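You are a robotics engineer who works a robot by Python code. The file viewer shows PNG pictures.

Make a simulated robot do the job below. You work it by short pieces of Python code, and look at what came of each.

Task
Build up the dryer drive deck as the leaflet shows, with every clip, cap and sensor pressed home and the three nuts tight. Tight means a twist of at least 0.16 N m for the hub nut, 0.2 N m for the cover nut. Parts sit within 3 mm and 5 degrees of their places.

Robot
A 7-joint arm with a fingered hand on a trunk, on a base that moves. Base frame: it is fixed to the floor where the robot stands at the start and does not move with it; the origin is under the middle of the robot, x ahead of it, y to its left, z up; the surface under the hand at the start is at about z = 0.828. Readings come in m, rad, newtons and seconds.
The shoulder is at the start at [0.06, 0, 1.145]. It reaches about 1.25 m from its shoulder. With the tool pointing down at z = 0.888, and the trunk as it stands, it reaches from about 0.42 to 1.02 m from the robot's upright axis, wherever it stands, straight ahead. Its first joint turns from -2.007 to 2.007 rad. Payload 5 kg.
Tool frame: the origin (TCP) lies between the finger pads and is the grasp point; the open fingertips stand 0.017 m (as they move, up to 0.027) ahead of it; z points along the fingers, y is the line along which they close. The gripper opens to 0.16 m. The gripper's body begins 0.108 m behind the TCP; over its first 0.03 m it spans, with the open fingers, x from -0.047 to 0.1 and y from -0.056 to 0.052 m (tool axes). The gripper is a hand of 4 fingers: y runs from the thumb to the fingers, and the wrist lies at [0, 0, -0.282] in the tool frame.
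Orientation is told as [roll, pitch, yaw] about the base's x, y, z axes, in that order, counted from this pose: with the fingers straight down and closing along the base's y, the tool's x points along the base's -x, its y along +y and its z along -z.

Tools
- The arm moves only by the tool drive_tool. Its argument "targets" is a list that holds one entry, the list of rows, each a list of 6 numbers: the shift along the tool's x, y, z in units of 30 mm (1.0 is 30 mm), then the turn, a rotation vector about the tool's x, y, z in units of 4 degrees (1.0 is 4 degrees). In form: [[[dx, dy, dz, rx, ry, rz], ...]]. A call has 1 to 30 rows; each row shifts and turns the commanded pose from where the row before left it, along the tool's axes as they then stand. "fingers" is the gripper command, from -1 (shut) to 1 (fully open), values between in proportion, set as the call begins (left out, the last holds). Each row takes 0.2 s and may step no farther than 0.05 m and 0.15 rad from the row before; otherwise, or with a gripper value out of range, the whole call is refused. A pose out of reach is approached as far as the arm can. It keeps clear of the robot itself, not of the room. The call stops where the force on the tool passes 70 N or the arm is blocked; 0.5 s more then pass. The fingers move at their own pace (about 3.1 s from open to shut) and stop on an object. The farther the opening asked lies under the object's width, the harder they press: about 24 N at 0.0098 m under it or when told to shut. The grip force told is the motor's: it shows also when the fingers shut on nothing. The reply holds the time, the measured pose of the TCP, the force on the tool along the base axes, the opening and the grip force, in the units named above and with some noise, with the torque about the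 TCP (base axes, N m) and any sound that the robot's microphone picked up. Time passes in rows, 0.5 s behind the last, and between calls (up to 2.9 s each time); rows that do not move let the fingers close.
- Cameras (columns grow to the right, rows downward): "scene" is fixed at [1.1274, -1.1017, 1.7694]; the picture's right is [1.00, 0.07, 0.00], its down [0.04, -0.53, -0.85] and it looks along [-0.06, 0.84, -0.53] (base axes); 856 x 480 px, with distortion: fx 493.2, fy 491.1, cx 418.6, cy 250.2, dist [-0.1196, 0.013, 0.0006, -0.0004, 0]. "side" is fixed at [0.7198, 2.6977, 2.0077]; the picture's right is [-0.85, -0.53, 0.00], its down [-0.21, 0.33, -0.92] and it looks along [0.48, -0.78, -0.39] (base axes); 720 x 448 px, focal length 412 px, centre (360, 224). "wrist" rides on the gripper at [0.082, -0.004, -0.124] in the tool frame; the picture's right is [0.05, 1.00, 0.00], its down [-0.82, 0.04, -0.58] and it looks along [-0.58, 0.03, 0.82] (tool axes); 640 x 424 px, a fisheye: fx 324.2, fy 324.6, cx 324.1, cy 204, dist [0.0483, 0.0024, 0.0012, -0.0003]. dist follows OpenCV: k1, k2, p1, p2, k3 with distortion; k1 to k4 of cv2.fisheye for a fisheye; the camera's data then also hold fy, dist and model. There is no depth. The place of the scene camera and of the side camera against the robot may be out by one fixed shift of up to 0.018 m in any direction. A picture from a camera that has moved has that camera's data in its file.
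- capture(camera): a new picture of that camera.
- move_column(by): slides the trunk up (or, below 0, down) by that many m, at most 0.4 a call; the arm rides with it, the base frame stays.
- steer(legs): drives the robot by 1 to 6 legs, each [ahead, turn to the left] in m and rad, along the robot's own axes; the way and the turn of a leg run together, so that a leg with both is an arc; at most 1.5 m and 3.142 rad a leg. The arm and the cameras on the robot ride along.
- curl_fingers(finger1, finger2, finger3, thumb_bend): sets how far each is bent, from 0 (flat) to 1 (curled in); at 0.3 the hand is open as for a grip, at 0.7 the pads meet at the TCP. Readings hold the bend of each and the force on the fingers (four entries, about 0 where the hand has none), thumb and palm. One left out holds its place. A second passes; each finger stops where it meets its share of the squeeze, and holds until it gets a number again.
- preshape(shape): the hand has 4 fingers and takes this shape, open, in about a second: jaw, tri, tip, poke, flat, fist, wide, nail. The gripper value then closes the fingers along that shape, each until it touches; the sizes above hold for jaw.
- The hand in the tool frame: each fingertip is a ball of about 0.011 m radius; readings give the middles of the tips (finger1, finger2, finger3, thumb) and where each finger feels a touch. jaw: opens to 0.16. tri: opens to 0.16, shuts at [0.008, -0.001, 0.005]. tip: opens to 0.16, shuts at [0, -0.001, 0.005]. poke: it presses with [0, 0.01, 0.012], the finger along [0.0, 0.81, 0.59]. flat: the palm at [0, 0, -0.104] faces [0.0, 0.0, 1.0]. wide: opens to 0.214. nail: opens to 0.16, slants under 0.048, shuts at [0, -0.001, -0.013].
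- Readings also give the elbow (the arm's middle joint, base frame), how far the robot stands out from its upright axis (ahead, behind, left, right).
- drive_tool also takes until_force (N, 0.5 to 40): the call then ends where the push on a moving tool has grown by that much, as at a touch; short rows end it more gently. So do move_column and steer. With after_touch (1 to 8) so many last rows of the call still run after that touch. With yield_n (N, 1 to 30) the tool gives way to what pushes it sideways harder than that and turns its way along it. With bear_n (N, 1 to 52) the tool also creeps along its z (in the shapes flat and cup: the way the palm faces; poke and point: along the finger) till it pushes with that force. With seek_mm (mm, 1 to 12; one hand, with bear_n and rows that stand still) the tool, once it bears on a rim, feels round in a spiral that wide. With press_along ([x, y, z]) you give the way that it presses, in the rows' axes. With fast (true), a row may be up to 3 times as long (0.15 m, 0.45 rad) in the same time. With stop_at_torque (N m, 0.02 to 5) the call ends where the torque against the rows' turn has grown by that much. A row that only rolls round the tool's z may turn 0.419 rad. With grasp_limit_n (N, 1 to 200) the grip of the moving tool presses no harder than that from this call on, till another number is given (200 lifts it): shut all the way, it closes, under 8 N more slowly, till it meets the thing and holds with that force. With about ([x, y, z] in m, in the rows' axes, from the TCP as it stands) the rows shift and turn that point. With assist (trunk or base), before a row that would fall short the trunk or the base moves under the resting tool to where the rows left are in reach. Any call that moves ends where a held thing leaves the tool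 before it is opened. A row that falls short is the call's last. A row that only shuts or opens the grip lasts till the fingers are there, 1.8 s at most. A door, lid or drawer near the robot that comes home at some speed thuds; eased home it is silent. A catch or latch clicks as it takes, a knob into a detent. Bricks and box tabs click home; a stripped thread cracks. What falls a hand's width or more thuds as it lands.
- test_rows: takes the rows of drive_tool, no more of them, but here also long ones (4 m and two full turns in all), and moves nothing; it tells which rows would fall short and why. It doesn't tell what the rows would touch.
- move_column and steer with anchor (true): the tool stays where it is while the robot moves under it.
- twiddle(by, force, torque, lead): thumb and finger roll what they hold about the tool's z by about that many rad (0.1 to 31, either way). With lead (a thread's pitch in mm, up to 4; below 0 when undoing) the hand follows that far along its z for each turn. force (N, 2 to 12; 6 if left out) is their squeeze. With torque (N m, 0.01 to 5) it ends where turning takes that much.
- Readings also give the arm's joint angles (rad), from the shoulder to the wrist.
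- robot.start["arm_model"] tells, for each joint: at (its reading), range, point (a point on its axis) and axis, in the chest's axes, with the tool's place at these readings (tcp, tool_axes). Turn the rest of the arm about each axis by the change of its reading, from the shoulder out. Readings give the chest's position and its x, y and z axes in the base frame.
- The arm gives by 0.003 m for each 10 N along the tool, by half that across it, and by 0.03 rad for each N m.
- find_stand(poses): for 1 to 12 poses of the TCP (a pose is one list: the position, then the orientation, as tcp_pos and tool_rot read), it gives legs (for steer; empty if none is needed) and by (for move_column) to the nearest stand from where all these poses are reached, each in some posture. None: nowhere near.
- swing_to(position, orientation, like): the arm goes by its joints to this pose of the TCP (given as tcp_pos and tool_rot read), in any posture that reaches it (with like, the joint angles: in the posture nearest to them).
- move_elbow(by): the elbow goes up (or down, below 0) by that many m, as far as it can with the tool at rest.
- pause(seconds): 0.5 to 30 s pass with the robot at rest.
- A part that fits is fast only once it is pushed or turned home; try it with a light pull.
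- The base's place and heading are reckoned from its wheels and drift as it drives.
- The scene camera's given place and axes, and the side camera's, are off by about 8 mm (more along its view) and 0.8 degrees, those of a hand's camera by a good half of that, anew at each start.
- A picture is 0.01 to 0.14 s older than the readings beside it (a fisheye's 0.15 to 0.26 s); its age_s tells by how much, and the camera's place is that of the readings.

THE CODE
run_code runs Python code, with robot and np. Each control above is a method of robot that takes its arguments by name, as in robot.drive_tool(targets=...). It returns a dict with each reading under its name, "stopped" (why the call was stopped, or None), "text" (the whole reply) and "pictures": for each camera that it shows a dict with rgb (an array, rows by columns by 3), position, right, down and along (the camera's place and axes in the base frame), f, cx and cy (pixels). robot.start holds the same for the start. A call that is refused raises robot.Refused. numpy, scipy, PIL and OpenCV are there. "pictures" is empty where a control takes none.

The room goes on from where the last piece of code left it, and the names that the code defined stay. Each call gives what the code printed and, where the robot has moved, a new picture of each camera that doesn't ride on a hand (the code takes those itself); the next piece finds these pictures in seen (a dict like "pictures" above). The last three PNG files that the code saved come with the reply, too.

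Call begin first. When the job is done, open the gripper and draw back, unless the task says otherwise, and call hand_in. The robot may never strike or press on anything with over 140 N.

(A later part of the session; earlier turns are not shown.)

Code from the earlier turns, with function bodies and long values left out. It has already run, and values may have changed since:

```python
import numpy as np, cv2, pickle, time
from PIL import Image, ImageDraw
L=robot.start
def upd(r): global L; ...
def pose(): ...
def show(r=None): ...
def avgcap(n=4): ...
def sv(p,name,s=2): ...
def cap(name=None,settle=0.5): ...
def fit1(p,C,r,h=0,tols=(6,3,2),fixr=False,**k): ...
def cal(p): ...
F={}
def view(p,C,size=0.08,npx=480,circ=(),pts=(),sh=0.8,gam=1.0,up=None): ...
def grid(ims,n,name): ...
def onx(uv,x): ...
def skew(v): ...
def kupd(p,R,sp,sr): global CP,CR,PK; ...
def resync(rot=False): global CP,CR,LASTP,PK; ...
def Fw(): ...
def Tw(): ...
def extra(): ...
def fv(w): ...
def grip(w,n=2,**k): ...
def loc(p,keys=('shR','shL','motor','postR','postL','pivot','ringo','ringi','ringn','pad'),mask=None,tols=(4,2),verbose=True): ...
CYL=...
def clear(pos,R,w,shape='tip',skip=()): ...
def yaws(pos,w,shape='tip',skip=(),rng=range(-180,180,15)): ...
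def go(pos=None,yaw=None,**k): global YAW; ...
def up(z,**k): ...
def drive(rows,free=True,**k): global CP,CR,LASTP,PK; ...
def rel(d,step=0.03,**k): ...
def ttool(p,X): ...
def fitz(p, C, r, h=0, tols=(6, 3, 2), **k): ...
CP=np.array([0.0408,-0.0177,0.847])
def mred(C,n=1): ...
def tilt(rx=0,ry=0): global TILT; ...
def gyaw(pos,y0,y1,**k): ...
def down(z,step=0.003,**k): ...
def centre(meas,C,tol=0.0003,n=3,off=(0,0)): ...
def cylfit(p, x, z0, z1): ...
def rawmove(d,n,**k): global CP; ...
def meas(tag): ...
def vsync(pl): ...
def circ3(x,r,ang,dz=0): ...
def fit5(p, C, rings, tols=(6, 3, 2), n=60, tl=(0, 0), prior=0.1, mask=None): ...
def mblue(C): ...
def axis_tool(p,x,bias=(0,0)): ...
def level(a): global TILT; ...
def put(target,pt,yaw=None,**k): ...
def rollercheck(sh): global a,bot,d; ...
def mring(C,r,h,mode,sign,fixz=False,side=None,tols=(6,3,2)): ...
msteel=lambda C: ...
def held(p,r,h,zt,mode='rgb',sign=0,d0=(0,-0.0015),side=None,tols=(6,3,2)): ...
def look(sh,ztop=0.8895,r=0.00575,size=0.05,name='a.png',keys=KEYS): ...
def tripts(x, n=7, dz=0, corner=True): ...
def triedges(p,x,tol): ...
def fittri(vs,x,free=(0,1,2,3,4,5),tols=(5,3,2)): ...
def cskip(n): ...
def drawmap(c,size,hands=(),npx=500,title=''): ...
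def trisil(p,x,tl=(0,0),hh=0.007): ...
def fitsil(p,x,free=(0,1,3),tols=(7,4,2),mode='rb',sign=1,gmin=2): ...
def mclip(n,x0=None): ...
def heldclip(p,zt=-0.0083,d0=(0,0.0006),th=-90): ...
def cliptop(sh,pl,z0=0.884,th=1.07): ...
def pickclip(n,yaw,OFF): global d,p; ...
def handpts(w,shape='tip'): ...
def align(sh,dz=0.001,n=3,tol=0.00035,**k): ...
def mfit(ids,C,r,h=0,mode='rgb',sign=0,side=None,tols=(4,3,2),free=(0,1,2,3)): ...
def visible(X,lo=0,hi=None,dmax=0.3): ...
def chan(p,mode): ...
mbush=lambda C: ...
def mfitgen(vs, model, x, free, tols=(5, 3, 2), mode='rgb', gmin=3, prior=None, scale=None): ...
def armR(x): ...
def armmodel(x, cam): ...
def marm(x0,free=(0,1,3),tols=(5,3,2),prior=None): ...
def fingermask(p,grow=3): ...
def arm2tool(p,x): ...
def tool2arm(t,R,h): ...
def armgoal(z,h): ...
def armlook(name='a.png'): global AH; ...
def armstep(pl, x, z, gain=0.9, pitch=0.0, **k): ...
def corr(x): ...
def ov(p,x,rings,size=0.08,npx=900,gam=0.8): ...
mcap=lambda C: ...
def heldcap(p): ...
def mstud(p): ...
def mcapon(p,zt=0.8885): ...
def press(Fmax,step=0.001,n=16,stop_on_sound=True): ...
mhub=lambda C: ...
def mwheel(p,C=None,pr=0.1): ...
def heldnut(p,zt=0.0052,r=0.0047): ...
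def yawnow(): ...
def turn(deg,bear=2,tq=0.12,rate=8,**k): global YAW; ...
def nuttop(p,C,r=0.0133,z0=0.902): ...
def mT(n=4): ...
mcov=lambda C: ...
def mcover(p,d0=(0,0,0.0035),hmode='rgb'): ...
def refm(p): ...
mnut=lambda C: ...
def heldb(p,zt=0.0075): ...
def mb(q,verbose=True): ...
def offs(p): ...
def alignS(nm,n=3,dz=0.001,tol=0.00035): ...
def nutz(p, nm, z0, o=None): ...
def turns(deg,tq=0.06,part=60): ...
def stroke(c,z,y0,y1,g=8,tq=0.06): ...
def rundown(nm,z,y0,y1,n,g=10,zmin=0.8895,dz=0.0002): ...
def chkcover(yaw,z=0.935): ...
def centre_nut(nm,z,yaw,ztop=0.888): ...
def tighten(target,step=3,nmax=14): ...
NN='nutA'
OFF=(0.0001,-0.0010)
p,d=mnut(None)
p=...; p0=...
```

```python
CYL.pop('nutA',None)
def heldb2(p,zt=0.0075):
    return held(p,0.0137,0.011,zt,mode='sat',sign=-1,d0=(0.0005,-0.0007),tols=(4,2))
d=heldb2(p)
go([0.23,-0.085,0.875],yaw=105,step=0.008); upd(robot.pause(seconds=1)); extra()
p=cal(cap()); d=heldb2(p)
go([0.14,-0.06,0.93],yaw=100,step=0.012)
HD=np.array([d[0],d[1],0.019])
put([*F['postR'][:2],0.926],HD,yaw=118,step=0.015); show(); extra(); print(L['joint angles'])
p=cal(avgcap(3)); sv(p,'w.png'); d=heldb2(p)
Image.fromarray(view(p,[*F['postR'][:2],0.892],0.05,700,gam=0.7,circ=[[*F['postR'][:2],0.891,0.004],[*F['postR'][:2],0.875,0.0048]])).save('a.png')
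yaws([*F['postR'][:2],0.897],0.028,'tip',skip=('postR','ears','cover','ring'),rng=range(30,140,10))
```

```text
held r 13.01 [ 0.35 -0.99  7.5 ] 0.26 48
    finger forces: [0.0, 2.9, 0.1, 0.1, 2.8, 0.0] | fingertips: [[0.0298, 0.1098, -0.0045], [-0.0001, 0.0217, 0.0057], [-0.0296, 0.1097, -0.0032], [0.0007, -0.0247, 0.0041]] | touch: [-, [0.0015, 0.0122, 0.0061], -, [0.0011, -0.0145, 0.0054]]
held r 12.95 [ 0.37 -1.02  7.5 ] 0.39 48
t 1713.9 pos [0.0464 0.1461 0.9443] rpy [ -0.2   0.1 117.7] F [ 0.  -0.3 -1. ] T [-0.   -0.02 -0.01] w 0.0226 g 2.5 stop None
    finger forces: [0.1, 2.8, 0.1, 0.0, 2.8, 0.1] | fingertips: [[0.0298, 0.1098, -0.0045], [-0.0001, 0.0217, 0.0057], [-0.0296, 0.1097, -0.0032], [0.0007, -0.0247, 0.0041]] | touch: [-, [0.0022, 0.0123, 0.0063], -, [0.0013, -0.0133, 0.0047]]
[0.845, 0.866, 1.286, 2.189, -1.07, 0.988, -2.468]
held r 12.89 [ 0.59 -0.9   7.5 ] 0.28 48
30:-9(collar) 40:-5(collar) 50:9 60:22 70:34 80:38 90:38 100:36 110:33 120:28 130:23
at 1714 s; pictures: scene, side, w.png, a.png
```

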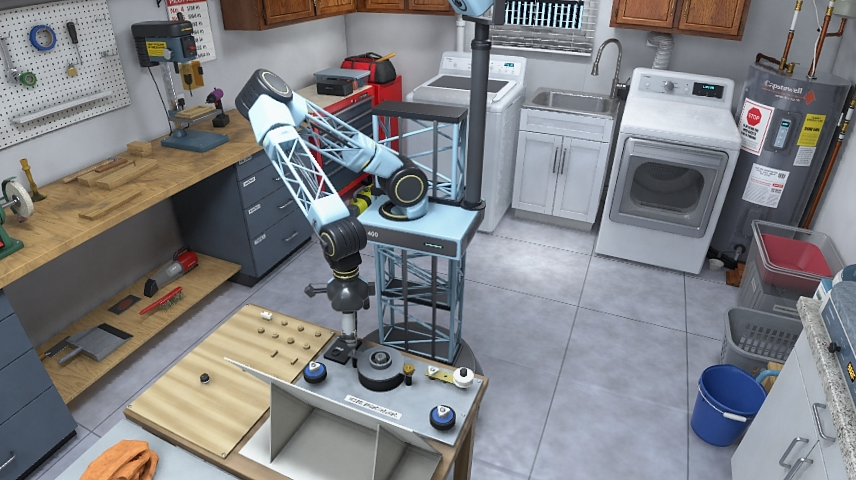

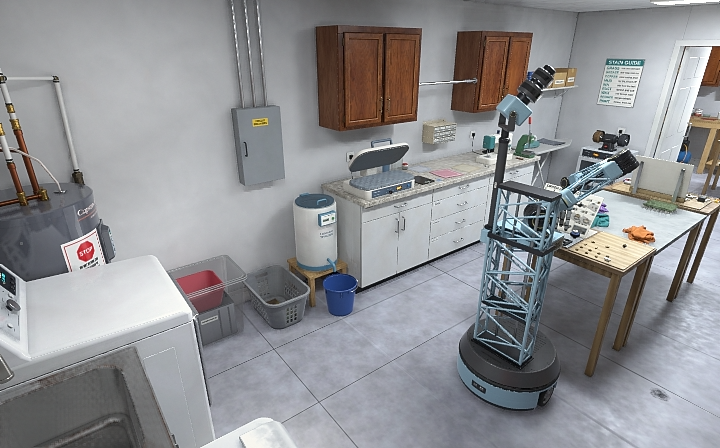

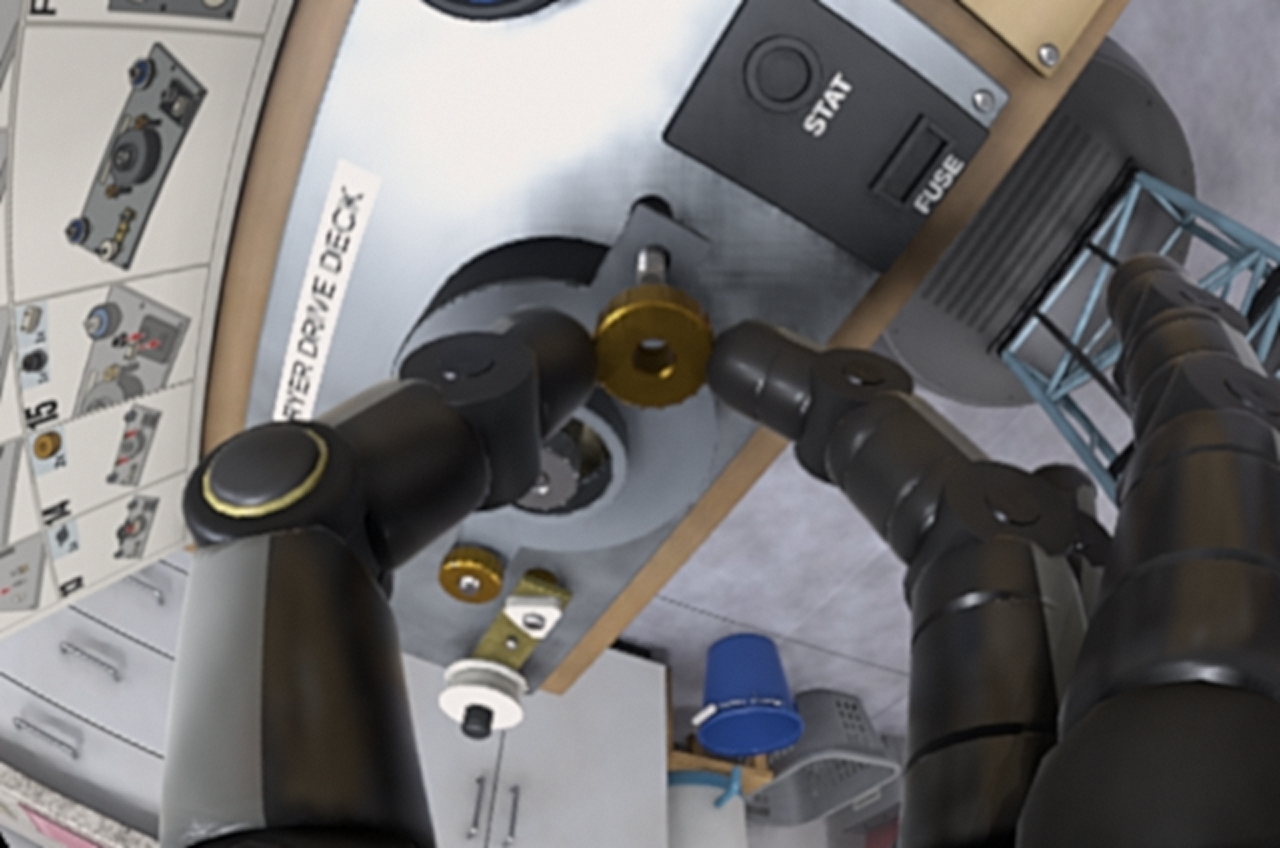

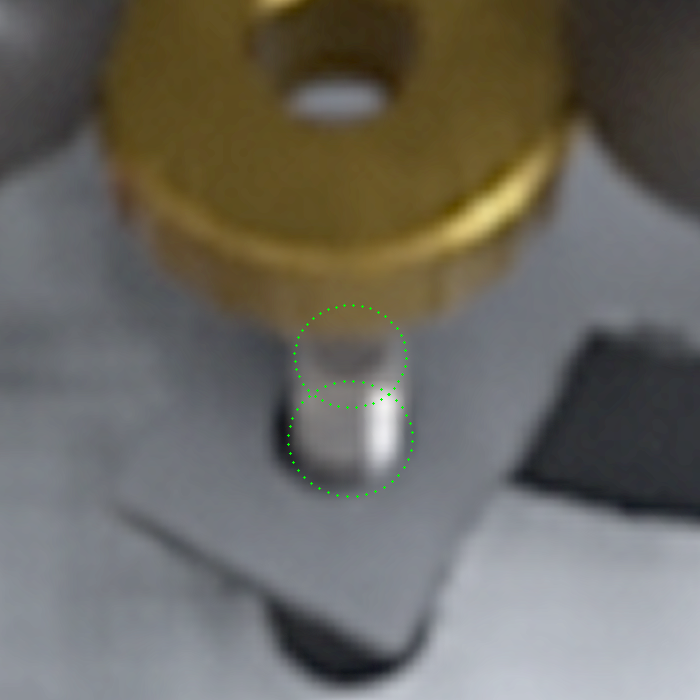

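```python
def refs(p):
    e=fit1(p,F['sockS'],0.0089,0,mode='gray',sign=1,tols=(4,2,2)); return np.r_[e['x'][:2],0],e
s0,e=refs(p); print(s0,e['x'],len(e['res']),np.median(abs(e['res'])))
HD=np.array([0.0006,-0.0009,0.019])
offs_m=offs
def offs(p): return s0-refs(p)[0]
p,o=alignS('postR',n=2)
down(0.917,step=0.005); p,o=alignS('postR',dz=0.0008)
im2=view(p,F['sockS'],0.04,600,gam=0.6,circ=[[*(s0-o)[:2],0.8464,0.0089]])
for i in range(9):
    r=rel([0,0,-0.003],step=0.001,until_force=2.5,free=False); show()
    if r['stopped'] or np.linalg.norm(Fw())>3 or CP[2]<0.897: break
extra(); print('bottom z',pose()[0][2]-0.019)
p=cal(avgcap(2)); im3=view(p,p['t']+p['Rt']@[0,0,0.015],0.06,600,gam=0.7)
grid([im2,im3],2,'a.png')
```

```text
[0.0382 0.0793 0.    ] [0.0382 0.0793 0.0093] 48 0.07848791121228046
offs [0.08 0.11 0.  ] err [-0.02  1.   -0.  ]
offs [ 0.42 -0.26  0.  ] err [-0.46 -0.36 -0.  ]
offs [0.64 0.45 0.  ] err [-1.28 -1.27 -0.  ]
offs [ 0.29 -0.29  0.  ] err [-0.03  0.65 -0.  ]
offs [0.65 0.12 0.  ] err [ 0.2  -0.49 -0.  ]
t 1721.4 pos [0.046  0.1479 0.914 ] rpy [ -0.2   0.  117.7] F [-0.3 -0.1 -0.3] T [0.02 0.03 0.  ] w 0.0226 g 3.6 stop None
t 1722.5 pos [0.0453 0.1468 0.9098] rpy [ -0.1   0.  117.7] F [-0.7 -0.1  0.1] T [ 0.01 -0.03  0.02] w 0.0226 g 3.2 stop None
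t 1723.6 pos [0.0451 0.1485 0.9065] rpy [ -0.2   0.  117.7] F [ 0.5  0.2 -0.1] T [-0.06 -0.02  0.02] w 0.0226 g 2.8 stop None
t 1724.7 pos [0.0462 0.1469 0.9055] rpy [ -0.2   0.  117.7] F [ 0.2  0.1 -0.5] T [-0.01  0.06  0.01] w 0.0226 g 2.9 stop None
t 1725.8 pos [0.0451 0.1464 0.9021] rpy [ -0.1   0.  117.7] F [ 0.5 -0.  -1. ] T [ 0.02 -0.02  0.  ] w 0.0231 g 2.3 stop None
t 1726.9 pos [0.0455 0.1487 0.8987] rpy [ -0.2   0.  117.7] F [ 0.3 -0.8  1.6] T [-0.01 -0.    0.  ] w 0.0233 g 3.2 stop None
STOP stopped in row 4: the force on the tool changed by as much as was asked; the commanded pose now lies on the row's line, as far along as the tool got
t 1728.4 pos [0.0459 0.1479 0.8992] rpy [ -0.1   0.  117.7] F [0.8 0.3 0.8] T [ 0.02  0.01 -0.05] w 0.0239 g 4.9 stop stopped in row 4: the force on the tool changed by as much as was asked; the commanded pose now lies on the row's line, as far along as the tool got
    finger forces: [0.1, 4.5, 0.1, 0.0, 4.8, 0.1] | fingertips: [[0.0301, 0.1013, 0.0009], [-0.0001, 0.0217, 0.0057], [-0.0302, 0.1025, 0.0004], [0.0004, -0.0254, 0.0031]] | touch: [-, [0.0023, 0.0121, 0.0055], -, [0.0013, -0.0138, 0.0033]] | stopped in row 4: the force on the tool changed by as much as was asked; the commanded pose now lies on the row's line, as far along as the tool got
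bottom z 0.8802
at 1729 s; pictures: scene, side, a.png
```

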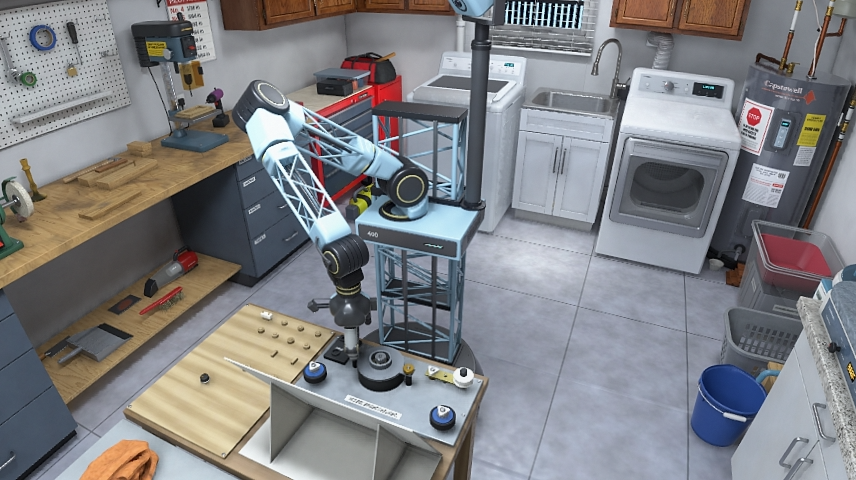

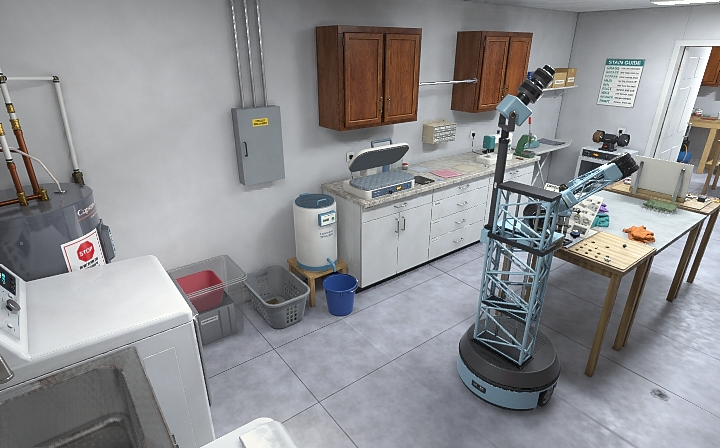

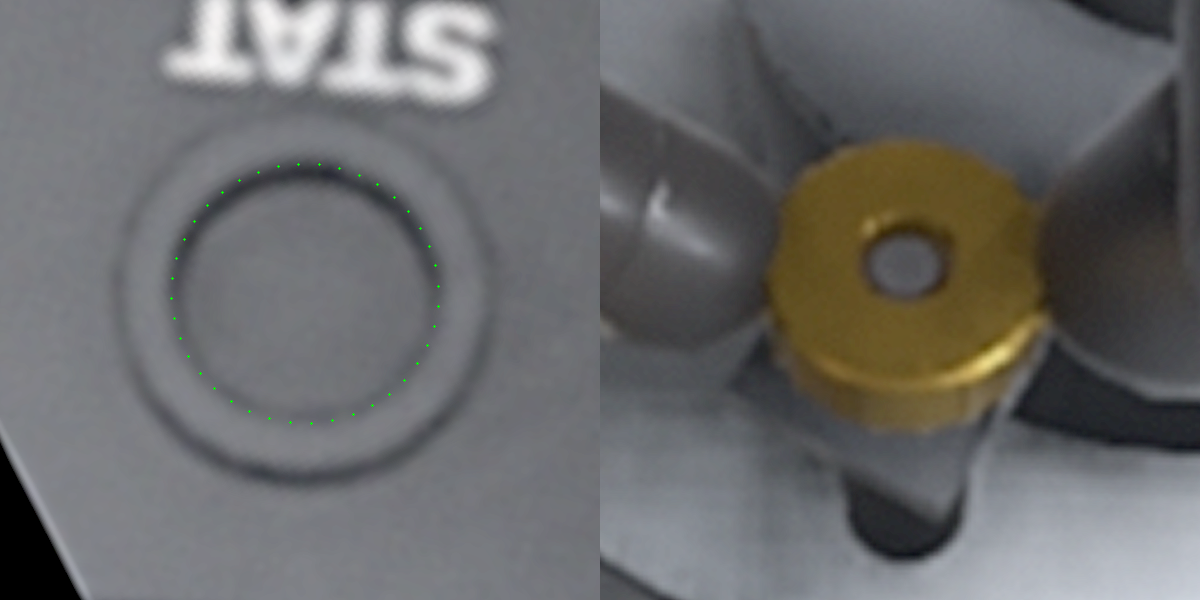

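```python
r=turn(30); r=turn(31)
grip(0.037,n=3,grasp_limit_n=200,free=False); resync(rot=True); YAW=yawnow()
c=F['postR'][:2].copy()
p=cal(avgcap(2)); ims=[view(p,[*c,0.885],0.06,450,gam=0.7)]
z,st=rundown('postR',0.8945,120,60,9,g=10,dz=0.0002)
p=cal(avgcap(2)); ims.append(view(p,[*c,0.885],0.06,450,gam=0.7)); print(z)
grid(ims,2,'a.png')
```

```text
yaw 88.0 pos [0.0463 0.1477 0.8973] F [ 0.7 -0.1  1.2] T [-0.012 -0.026  0.05 ] q7 -1.941 ff 4.3,4.6  
yaw 56.9 pos [0.0464 0.1477 0.8971] F [1.7 0.7 2. ] T [ 0.001 -0.032  0.08 ] q7 -1.468 ff 4.0,5.2  
yaw 60.0 pos [0.0465 0.1466 0.8941] F [1.1 1.2 0.1] T [0.024 0.051 0.05 ] q7 -1.522 ff 10.6,9.8  stopped in row 10: the torque grew by the amount asked; the commanded pose is now the measured one
resistance at stroke 0
0.8945
at 1742 s; pictures: scene, side, a.png
```

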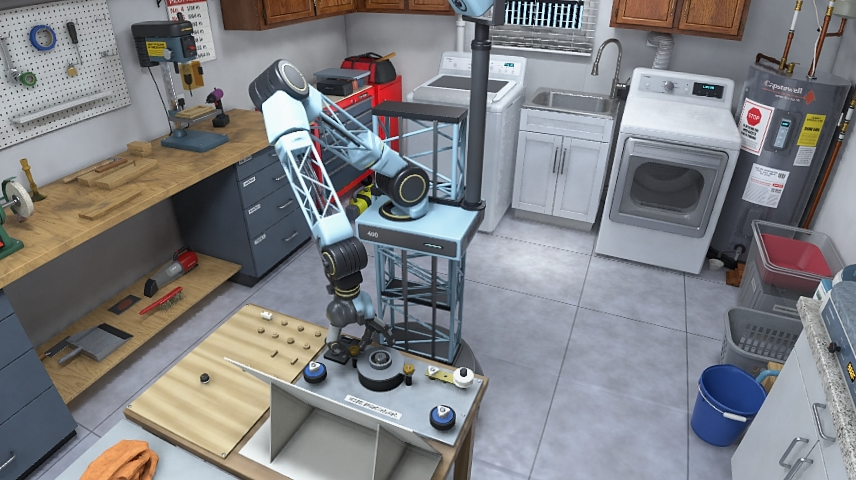

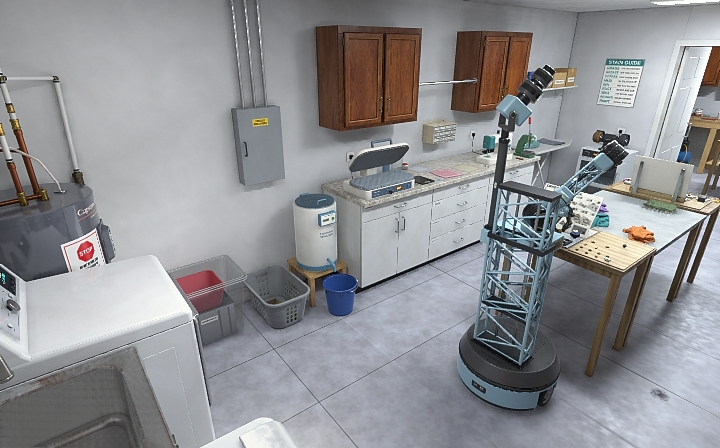

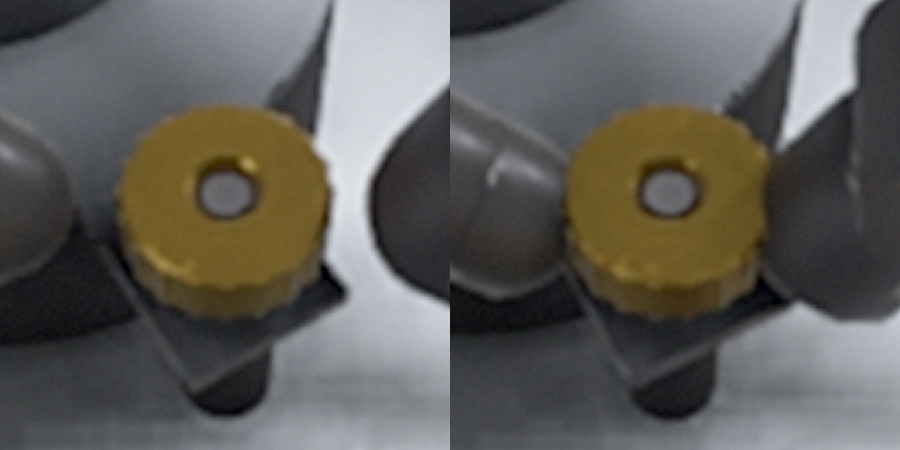

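```python
def rundown(nm,z,y0,y1,n,g=10,zmin=0.889,dz=0.0002):
    for i in range(n):
        st,w=stroke(F[nm][:2],z,y0,y1,g=g,tq=0.08)
        if st or Tw()[2]>0.075:
            T,Ff=mT(4); print('  mean Tz',round(T[2],3),Ff.round(1))
            if T[2]>0.075 or np.linalg.norm(Ff)>8: print('resistance at stroke',i); return z,True
        grip(0.036,n=2,grasp_limit_n=200,free=False); z=max(zmin,z-dz)
    return z,False
print(mT(4))
grip(0.036,n=2,grasp_limit_n=200,free=False); resync(rot=True); YAW=yawnow()
z,st=rundown('postR',0.894,120,60,12,g=14,dz=0.00022)
p=cal(avgcap(2)); ims.append(view(p,[*c,0.885],0.06,450,gam=0.7)); print(z)
grid(ims,3,'a.png')
```

```text
(array([-0.0137,  0.0535,  0.06  ]), array([0.0364, 0.2332, 0.0675]))
yaw 59.6 pos [0.0461 0.1456 0.8934] F [-3.2 -1.   0.3] T [0.011 0.089 0.09 ] q7 -1.518 ff 14.6,11.3  
  mean Tz 0.058 [-3.4 -1.4  0.1]
yaw 59.8 pos [0.0481 0.1465 0.8934] F [-0.1 -3.3  0.3] T [-0.01   0.028  0.09 ] q7 -1.515 ff 13.1,14.9  
  mean Tz 0.06 [ 0.7 -3.4 -0.1]
yaw 60.3 pos [0.0471 0.1459 0.8936] F [-0.3 -0.6 -0.1] T [-0.001  0.063  0.09 ] q7 -1.518 ff 13.3,12.7  
  mean Tz 0.055 [-0.5 -0.5  0.1]
yaw 60.2 pos [0.0477 0.1457 0.892 ] F [-1.4  0.1  0. ] T [-0.01   0.028  0.06 ] q7 -1.518 ff 11.8,10.8  
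yaw 59.6 pos [0.0476 0.1456 0.8944] F [-0.4 -3.5  0.1] T [-0.014  0.069  0.04 ] q7 -1.504 ff 11.7,12.9  
yaw 60.0 pos [0.0474 0.1464 0.8923] F [-0.  -0.9  0.2] T [0.055 0.083 0.05 ] q7 -1.506 ff 12.6,12.1  
yaw 60.0 pos [0.0462 0.1464 0.8927] F [-0.7 -1.1  0.2] T [0.021 0.061 0.04 ] q7 -1.504 ff 13.0,12.8  
yaw 60.0 pos [0.048  0.1471 0.8928] F [-0.1 -0.9  0.4] T [0.024 0.051 0.03 ] q7 -1.504 ff 12.9,12.8  
yaw 59.8 pos [0.0465 0.1465 0.8911] F [ 0.2 -0.4 -0. ] T [-0.001  0.063  0.03 ] q7 -1.497 ff 13.0,13.3  
yaw 59.9 pos [0.0471 0.147  0.8921] F [-0.  -1.1  0.3] T [0.002 0.054 0.03 ] q7 -1.504 ff 12.8,13.2  
yaw 59.8 pos [0.048  0.1466 0.8918] F [-0.3 -0.  -0.3] T [0.034 0.023 0.06 ] q7 -1.491 ff 13.3,12.9  
yaw 59.8 pos [0.0474 0.1474 0.8917] F [ 0.9 -0.9 -0. ] T [-0.02   0.057  0.06 ] q7 -1.487 ff 12.5,13.5  
0.89136
at 1850 s; pictures: scene, side, a.png
```

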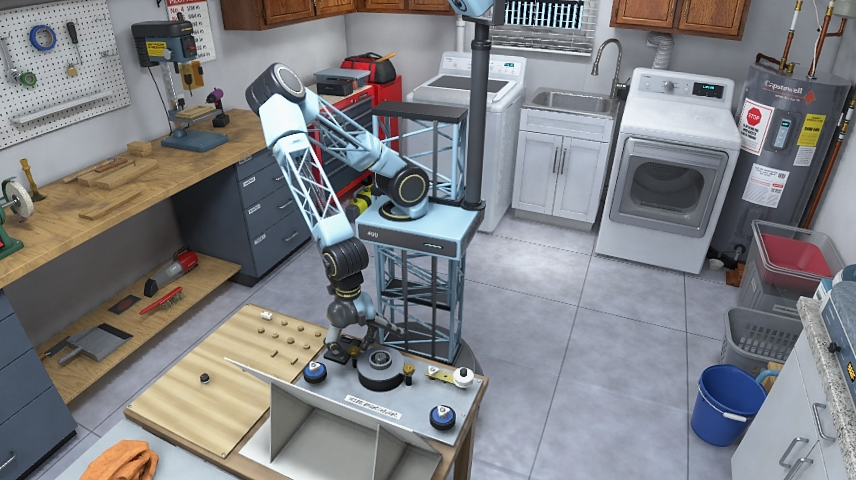

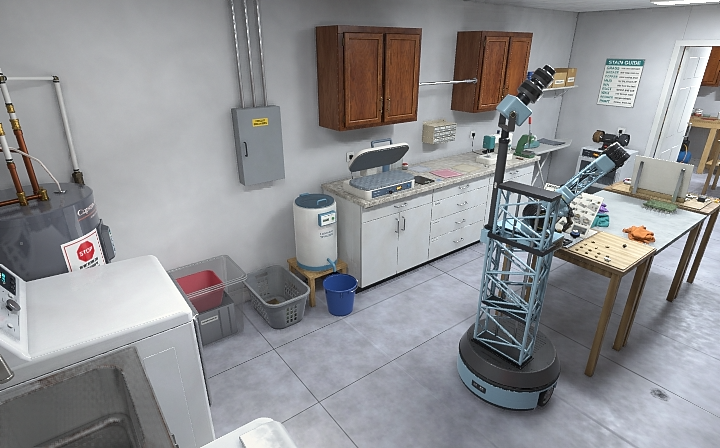

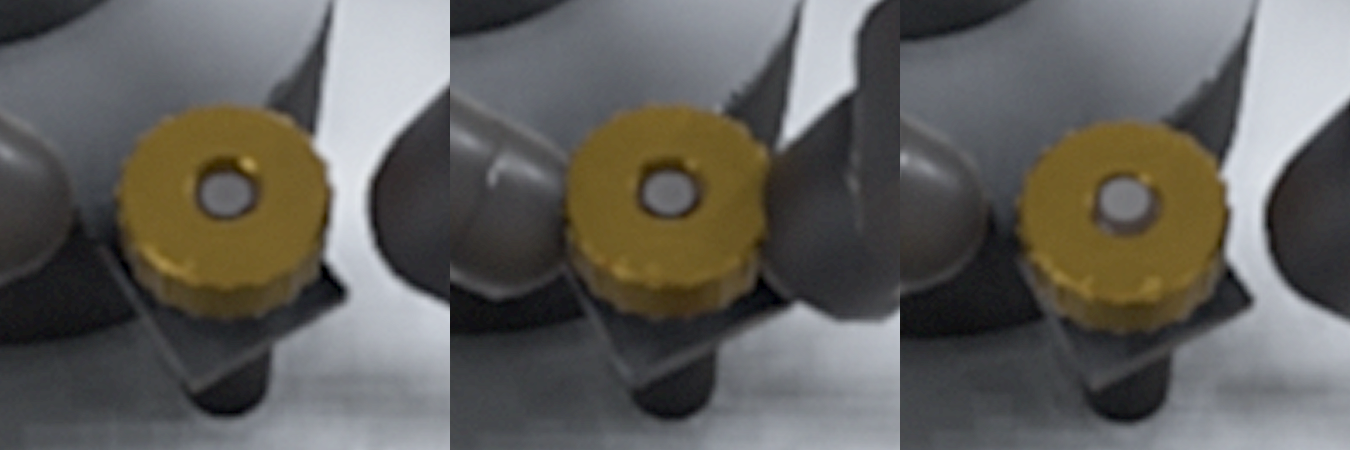

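```python
z,st=rundown('postR',0.8912,118,62,16,g=18,dz=0.0002)
p=cal(avgcap(2)); ims.append(view(p,[*c,0.885],0.06,450,gam=0.7)); print(z)
grid(ims[-3:],3,'a.png')
```

```text
yaw 61.5 pos [0.0467 0.1477 0.8923] F [ 3.6 -1.2  0.2] T [-0.013  0.038  0.07 ] q7 -1.506 ff 15.3,18.9  
yaw 63.1 pos [0.0491 0.1498 0.8905] F [ 4.6  1.6 -0.6] T [-0.01   0.177  0.17 ] q7 -1.539 ff 19.5,18.1  stopped in row 9: the torque grew by the amount asked; the commanded pose is now the measured one
  mean Tz 0.16 [1.9 0.3 0.8]
resistance at stroke 1
0.891
at 1869 s; pictures: scene, side, a.png
```

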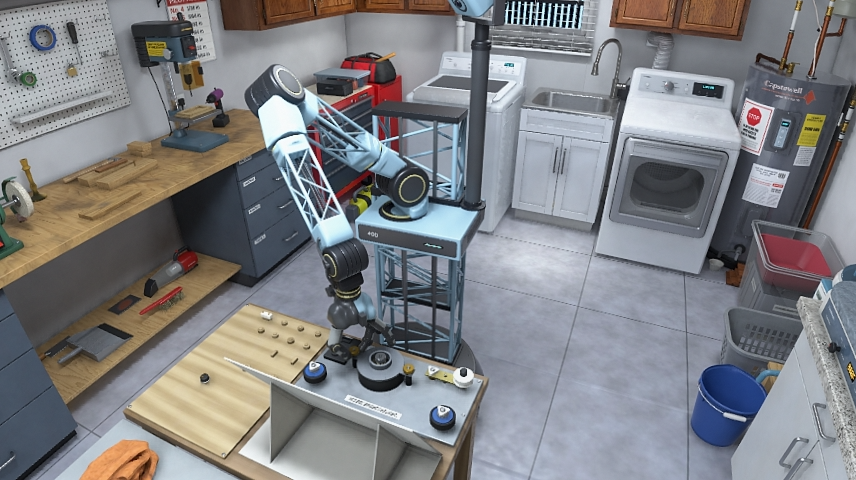

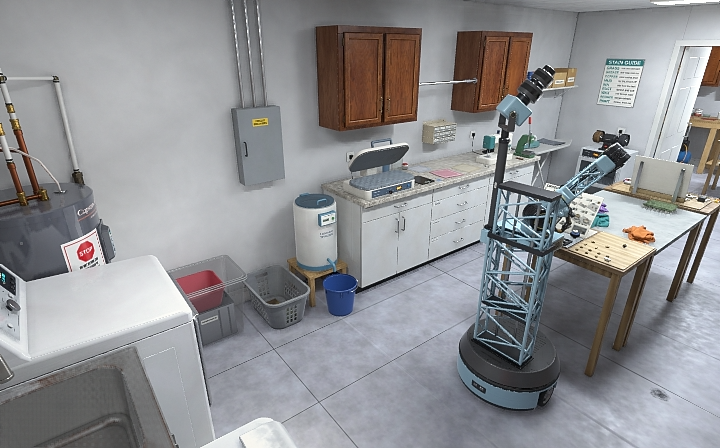

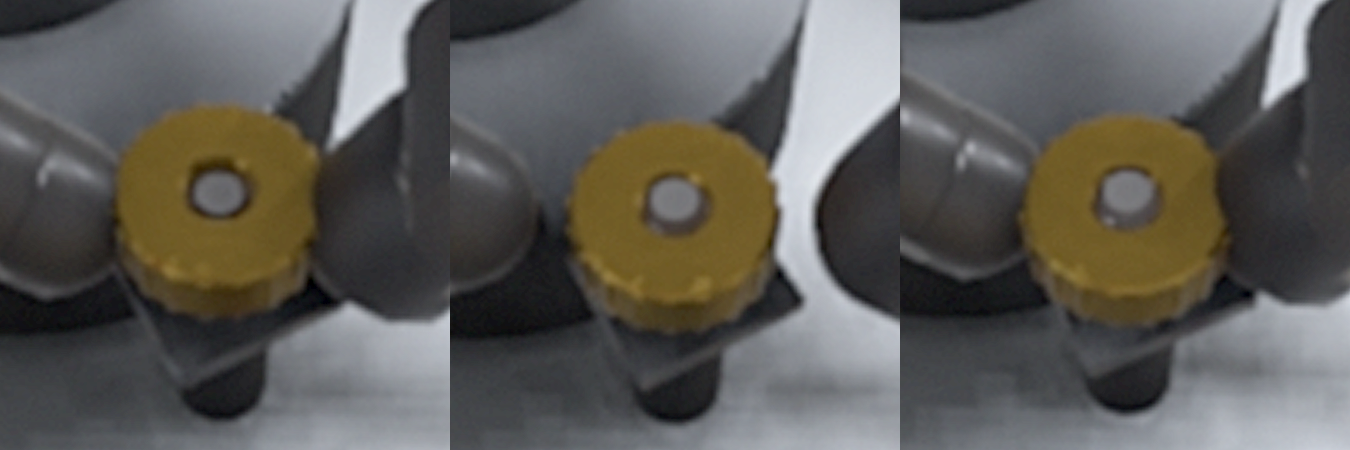

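```python
extra()
grip(0.038,n=3,grasp_limit_n=200,free=False); resync(rot=True); YAW=yawnow()
up(0.90)
centre_nut('postR',0.8915,110,ztop=0.8895)
print(CP)
p=cal(avgcap(3)); im1=view(p,[*c,0.885],0.05,600,gam=0.7)
drive([[0]*6]*5,fingers=-1,grasp_limit_n=14,free=False); show(); extra()
for i in range(4):
    r=turn(10,bear=0,tq=0.15); T,Ff=mT(3); print('   Tz',T.round(3),Ff.round(1))
    if T[2]>0.13: break
extra()
p=cal(avgcap(3)); im2=view(p,[*c,0.885],0.05,600,gam=0.7)
grid([im1,im2],2,'a.png')
```

```text
finger forces: [0.0, 19.2, 0.1, 0.0, 18.2, 0.0] | fingertips: [[0.0294, 0.095, 0.0049], [0.0002, 0.021, 0.0062], [-0.0298, 0.0958, 0.0048], [-0.0003, -0.0234, 0.0046]] | touch: [-, [-0.0007, 0.0157, 0.0112], -, [0.0018, -0.0121, 0.0041]]
nut in tool [-0.86  0.34  4.44]
nut in tool [ 1.13 -0.54  2.81]
nut in tool [ 0.01 -0.28  2.53]
t 1878.6 pos [0.0471 0.1469 0.8924] rpy [ -0.3   0.  109.5] F [-0.2 -0.8  0.2] T [0.01 0.01 0.  ] w 0.0377 g 0.1 stop None
[0.0465 0.147  0.8915]
t 1881.1 pos [0.0472 0.147  0.892 ] rpy [ -0.2  -0.  109.5] F [ 0.5 -0.3  0.8] T [-0.05  0.04  0.01] w 0.0207 g 13.7 stop None
    finger forces: [0.1, 12.7, 0.0, 0.1, 12.5, 0.1] | fingertips: [[0.0298, 0.1019, 0.0009], [0.0004, 0.0201, 0.0064], [-0.0299, 0.1001, 0.0032], [0.0, -0.0227, 0.0037]] | touch: [-, [0.0013, 0.0128, 0.0063], -, [-0.0012, -0.0137, 0.0042]]
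yaw 99.8 pos [0.0473 0.147  0.8921] F [0.  0.8 0.3] T [0.006 0.013 0.05 ] q7 -2.115 ff 12.6,12.2  
   Tz [-0.017  0.008  0.027] [-0.5  0.3 -0.3]
yaw 89.6 pos [0.0462 0.1464 0.8921] F [ 0.2 -0.5 -2. ] T [0.018 0.038 0.03 ] q7 -1.953 ff 12.4,12.0  
   Tz [-0.007  0.019  0.01 ] [-0.6 -0.  -1.3]
yaw 79.6 pos [0.046  0.1462 0.892 ] F [1.7 0.9 0.2] T [-0.01   0.028  0.01 ] q7 -1.798 ff 12.1,13.7  
   Tz [0.005 0.005 0.017] [ 2.   1.  -0.1]
yaw 69.5 pos [0.046  0.1462 0.8919] F [2.3 0.4 0.1] T [0.032 0.001 0.03 ] q7 -1.646 ff 12.3,14.2  
   Tz [0.019 0.017 0.04 ] [2.6 0.7 0.1]
    finger forces: [0.0, 12.3, 0.0, 0.0, 14.4, 0.0] | fingertips: [[0.0304, 0.0952, 0.0035], [0.0004, 0.0201, 0.0064], [-0.03, 0.094, 0.0042], [0.0, -0.0227, 0.0037]] | touch: [-, [0.0001, 0.0123, 0.0055], -, [0.0001, -0.0139, 0.0035]]
at 1892 s; pictures: scene, side, a.png
```

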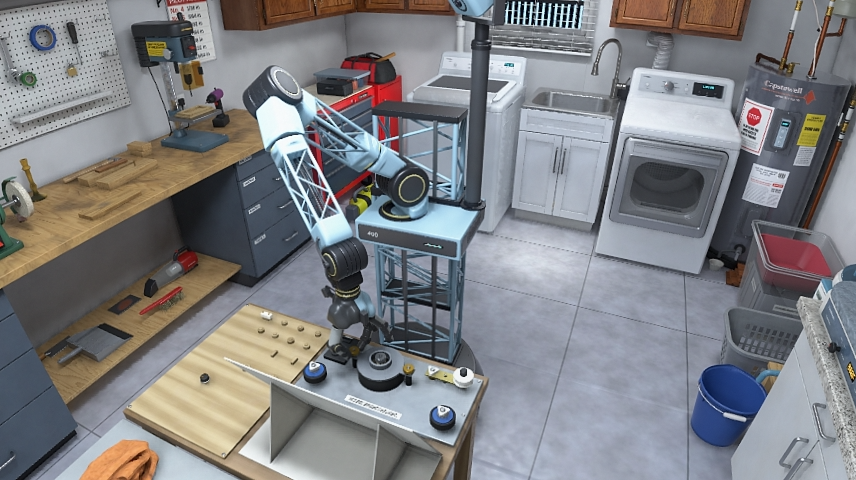

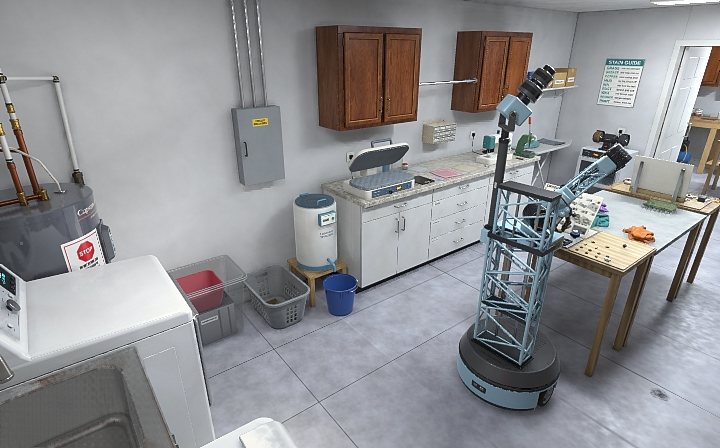

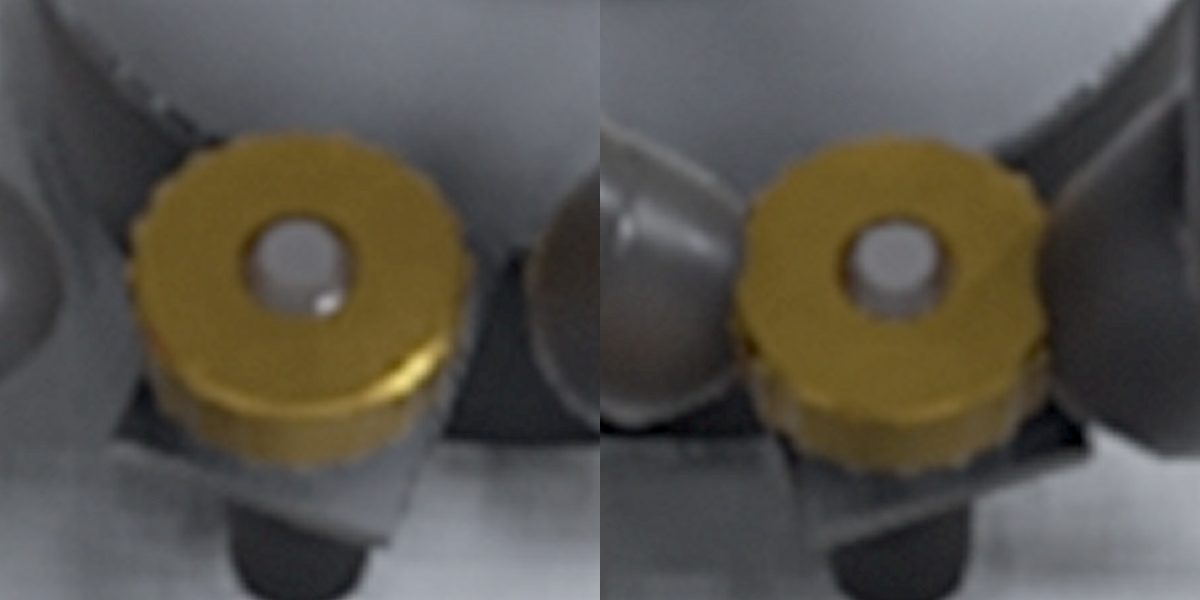

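```python
grip(0.036,n=2,grasp_limit_n=200,free=False)
def rundown2(c,z,y0,y1,n,g=16,zmin=0.8895,dz=0.00016):
    for i in range(n):
        st,w=stroke(c,z,y0,y1,g=g,tq=0.08)
        if st or Tw()[2]>0.075:
            T,Ff=mT(4); print('  mean Tz',round(T[2],3),Ff.round(1)); extra()
            if T[2]>0.07 or np.linalg.norm(Ff)>8: print('resistance at stroke',i); return z,True
        grip(0.036,n=2,grasp_limit_n=200,free=False); z=max(zmin,z-dz)
    return z,False
z,st=rundown2(np.array([0.0471,0.1465]),0.8913,115,70,18)
p=cal(avgcap(2)); ims.append(view(p,[*c,0.885],0.06,450,gam=0.7)); print(z)
grid(ims[-3:],3,'a.png')
```

```text
yaw 70.1 pos [0.0473 0.1466 0.8934] F [ 0.3 -0.5  0.6] T [-0.007  0.019  0.03 ] q7 -1.656 ff 14.6,14.6  
yaw 69.7 pos [0.047  0.1465 0.8914] F [ 0.3  0.8 -0.1] T [ 0.035 -0.009  0.02 ] q7 -1.648 ff 13.8,14.0  
yaw 69.7 pos [0.0466 0.1458 0.8901] F [ 0.3 -0.5  0.2] T [0.011 0.057 0.04 ] q7 -1.641 ff 15.4,15.7  
yaw 69.8 pos [0.0474 0.1465 0.8893] F [ 2.7  1.5 -0.5] T [ 0.026 -0.044  0.03 ] q7 -1.637 ff 13.2,15.3  
yaw 70.0 pos [0.0465 0.1457 0.8901] F [0.8 0.9 0.1] T [0.006 0.013 0.05 ] q7 -1.644 ff 12.7,13.1  
yaw 70.0 pos [0.0476 0.1457 0.89  ] F [ 0.7 -2.6 -0.3] T [0.025 0.019 0.02 ] q7 -1.641 ff 13.8,15.9  
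yaw 69.7 pos [0.0484 0.1467 0.8885] F [-0.5 -2.9  0.1] T [0.002 0.054 0.03 ] q7 -1.632 ff 15.0,15.4  
yaw 70.0 pos [0.0469 0.1471 0.889 ] F [ 1.5  0.2 -0. ] T [-0.003  0.009  0.03 ] q7 -1.627 ff 13.6,15.9  
yaw 70.0 pos [0.0476 0.146  0.8895] F [ 1.6 -0.8  0.1] T [0.044 0.026 0.05 ] q7 -1.63 ff 12.5,14.9  
yaw 70.3 pos [0.0457 0.1456 0.8889] F [-0.4  0.6 -0.3] T [0.009 0.035 0.11 ] q7 -1.634 ff 15.1,14.5  
  mean Tz 0.055 [-0.7  0.2 -0.1]
    finger forces: [0.0, 15.2, 0.1, 0.0, 14.5, 0.0] | fingertips: [[0.0303, 0.1005, 0.0027], [0.0001, 0.0204, 0.0061], [-0.0299, 0.1019, 0.0018], [-0.0005, -0.0242, 0.0037]] | touch: [-, [-0.0021, 0.0125, 0.0067], -, [0.0002, -0.0141, 0.004]]
yaw 69.9 pos [0.0469 0.1467 0.8899] F [ 2.9  1.2 -0.2] T [-0.006 -0.013  0.11 ] q7 -1.625 ff 14.2,14.6  stopped in row 8: the torque grew by the amount asked; the commanded pose is now the measured one
  mean Tz 0.103 [ 0.5  0.2 -0. ]
    finger forces: [0.1, 14.0, 0.0, 0.0, 14.4, 0.0] | fingertips: [[0.0294, 0.0991, 0.0026], [-0.0002, 0.022, 0.0062], [-0.0298, 0.0987, 0.0031], [-0.0002, -0.023, 0.0036]] | touch: [-, [0.0, 0.0125, 0.0057], -, [0.0007, -0.0135, 0.004]]
resistance at stroke 10
0.8896999999999995
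at 1975 s; pictures: scene, side, a.png
```

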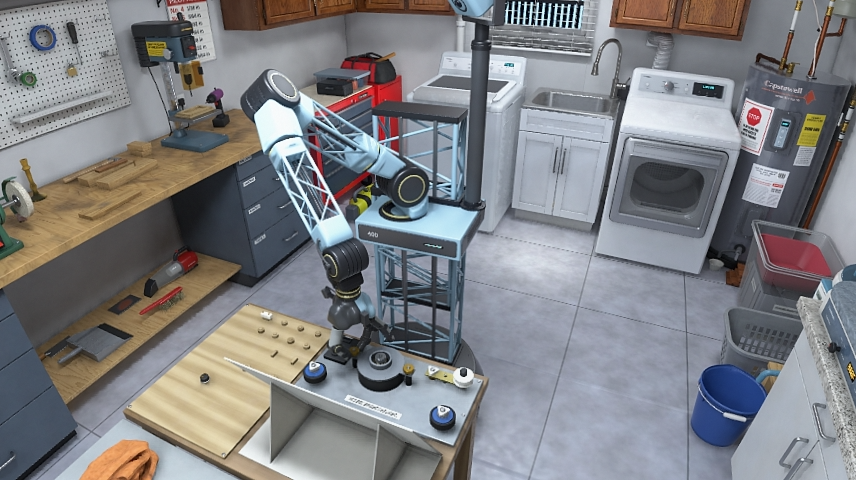

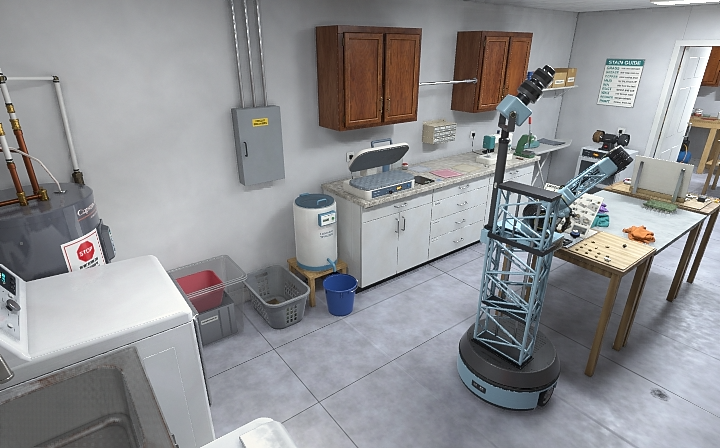

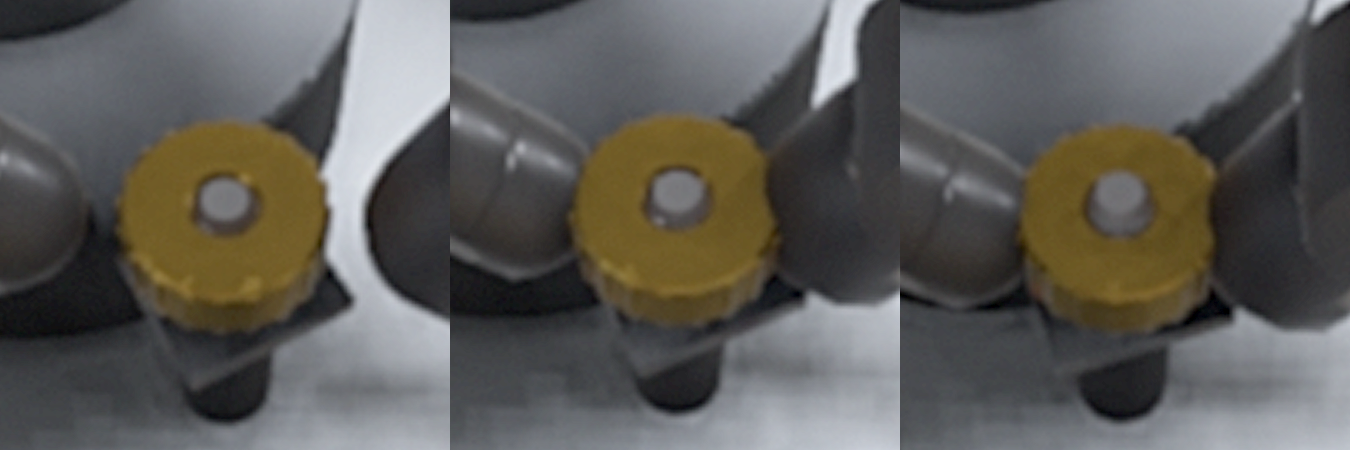

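```python
grip(0.038,n=3,grasp_limit_n=200,free=False); resync(rot=True); YAW=yawnow()
up(0.90)
centre_nut('postR',0.8888,112)
pa,pb=tighten(0.27,step=5,nmax=7)
grid([view(q,[*F['postR'][:2],0.884],0.045,600,gam=0.7,sh=1.2) for q in(pa,pb)],2,'a.png')
```

```text
nut in tool [-1.65  0.    3.78]
nut in tool [-0.41  0.12  3.41]
nut in tool [0.93 0.12 1.67]
t 1984.0 pos [0.0476 0.148  0.8894] rpy [ -0.1   0.1 111.8] F [-0.4  0.4 -0.6] T [0.03 0.03 0.01] w 0.0384 g 0.1 stop None
baseline [-0.017  0.002  0.005]
t 1988.2 pos [0.0467 0.149  0.8887] rpy [ -0.2   0.2 111.8] F [ 0.5  0.8 -0.2] T [-0.02  0.    0.  ] w 0.0218 g 23.8 stop None
    finger forces: [0.0, 21.9, 0.0, 0.0, 22.3, 0.0] | fingertips: [[0.0297, 0.1002, 0.0028], [-0.0004, 0.0206, 0.0059], [-0.0302, 0.0994, 0.0031], [0.0001, -0.0227, 0.0042]] | touch: [-, [0.0014, 0.0132, 0.006], -, [0.0007, -0.0131, 0.0039]]
yaw 107.1 pos [0.0469 0.1488 0.8886] F [0.8 0.4 0.2] T [-0.013  0.038  0.09 ] q7 -2.21 ff 21.8,22.2  
   Tz 0.065
yaw 102.3 pos [0.047  0.1488 0.8885] F [1.3 0.4 0.6] T [0.027 0.073 0.11 ] q7 -2.135 ff 21.7,22.5  
   Tz 0.118
yaw 97.3 pos [0.0471 0.1487 0.8886] F [0.1 0.3 0.3] T [0.021 0.061 0.13 ] q7 -2.056 ff 21.8,22.4  
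   Tz 0.102
yaw 92.2 pos [0.0481 0.1477 0.8896] F [3.8 1.4 0.4] T [-0.022  0.003  0.14 ] q7 -1.976 ff 21.0,24.3  
   Tz 0.155
yaw 87.0 pos [0.0483 0.1476 0.8896] F [3.1 1.  0.7] T [0.011 0.057 0.18 ] q7 -1.894 ff 21.1,24.3  
   Tz 0.152
yaw 82.4 pos [0.0484 0.1478 0.8897] F [ 3.9 -0.1  0.4] T [0.015 0.016 0.18 ] q7 -1.82 ff 21.4,24.6  
   Tz 0.165
yaw 77.1 pos [0.0485 0.1479 0.8895] F [4.5 0.2 0.8] T [0.015 0.016 0.22 ] q7 -1.74 ff 21.0,25.6  
   Tz 0.178
held Tz 0.183 [ 4.6 -0.6  0.8]
    finger forces: [0.1, 21.1, 0.0, 0.0, 25.6, 0.0] | fingertips: [[0.0304, 0.099, 0.0027], [-0.0004, 0.0206, 0.0059], [-0.0302, 0.0994, 0.0031], [0.0001, -0.0227, 0.0042]] | touch: [-, [-0.0009, 0.0126, 0.0058], -, [0.0, -0.0134, 0.0035]]
at 2007 s; pictures: scene, side, a.png
```

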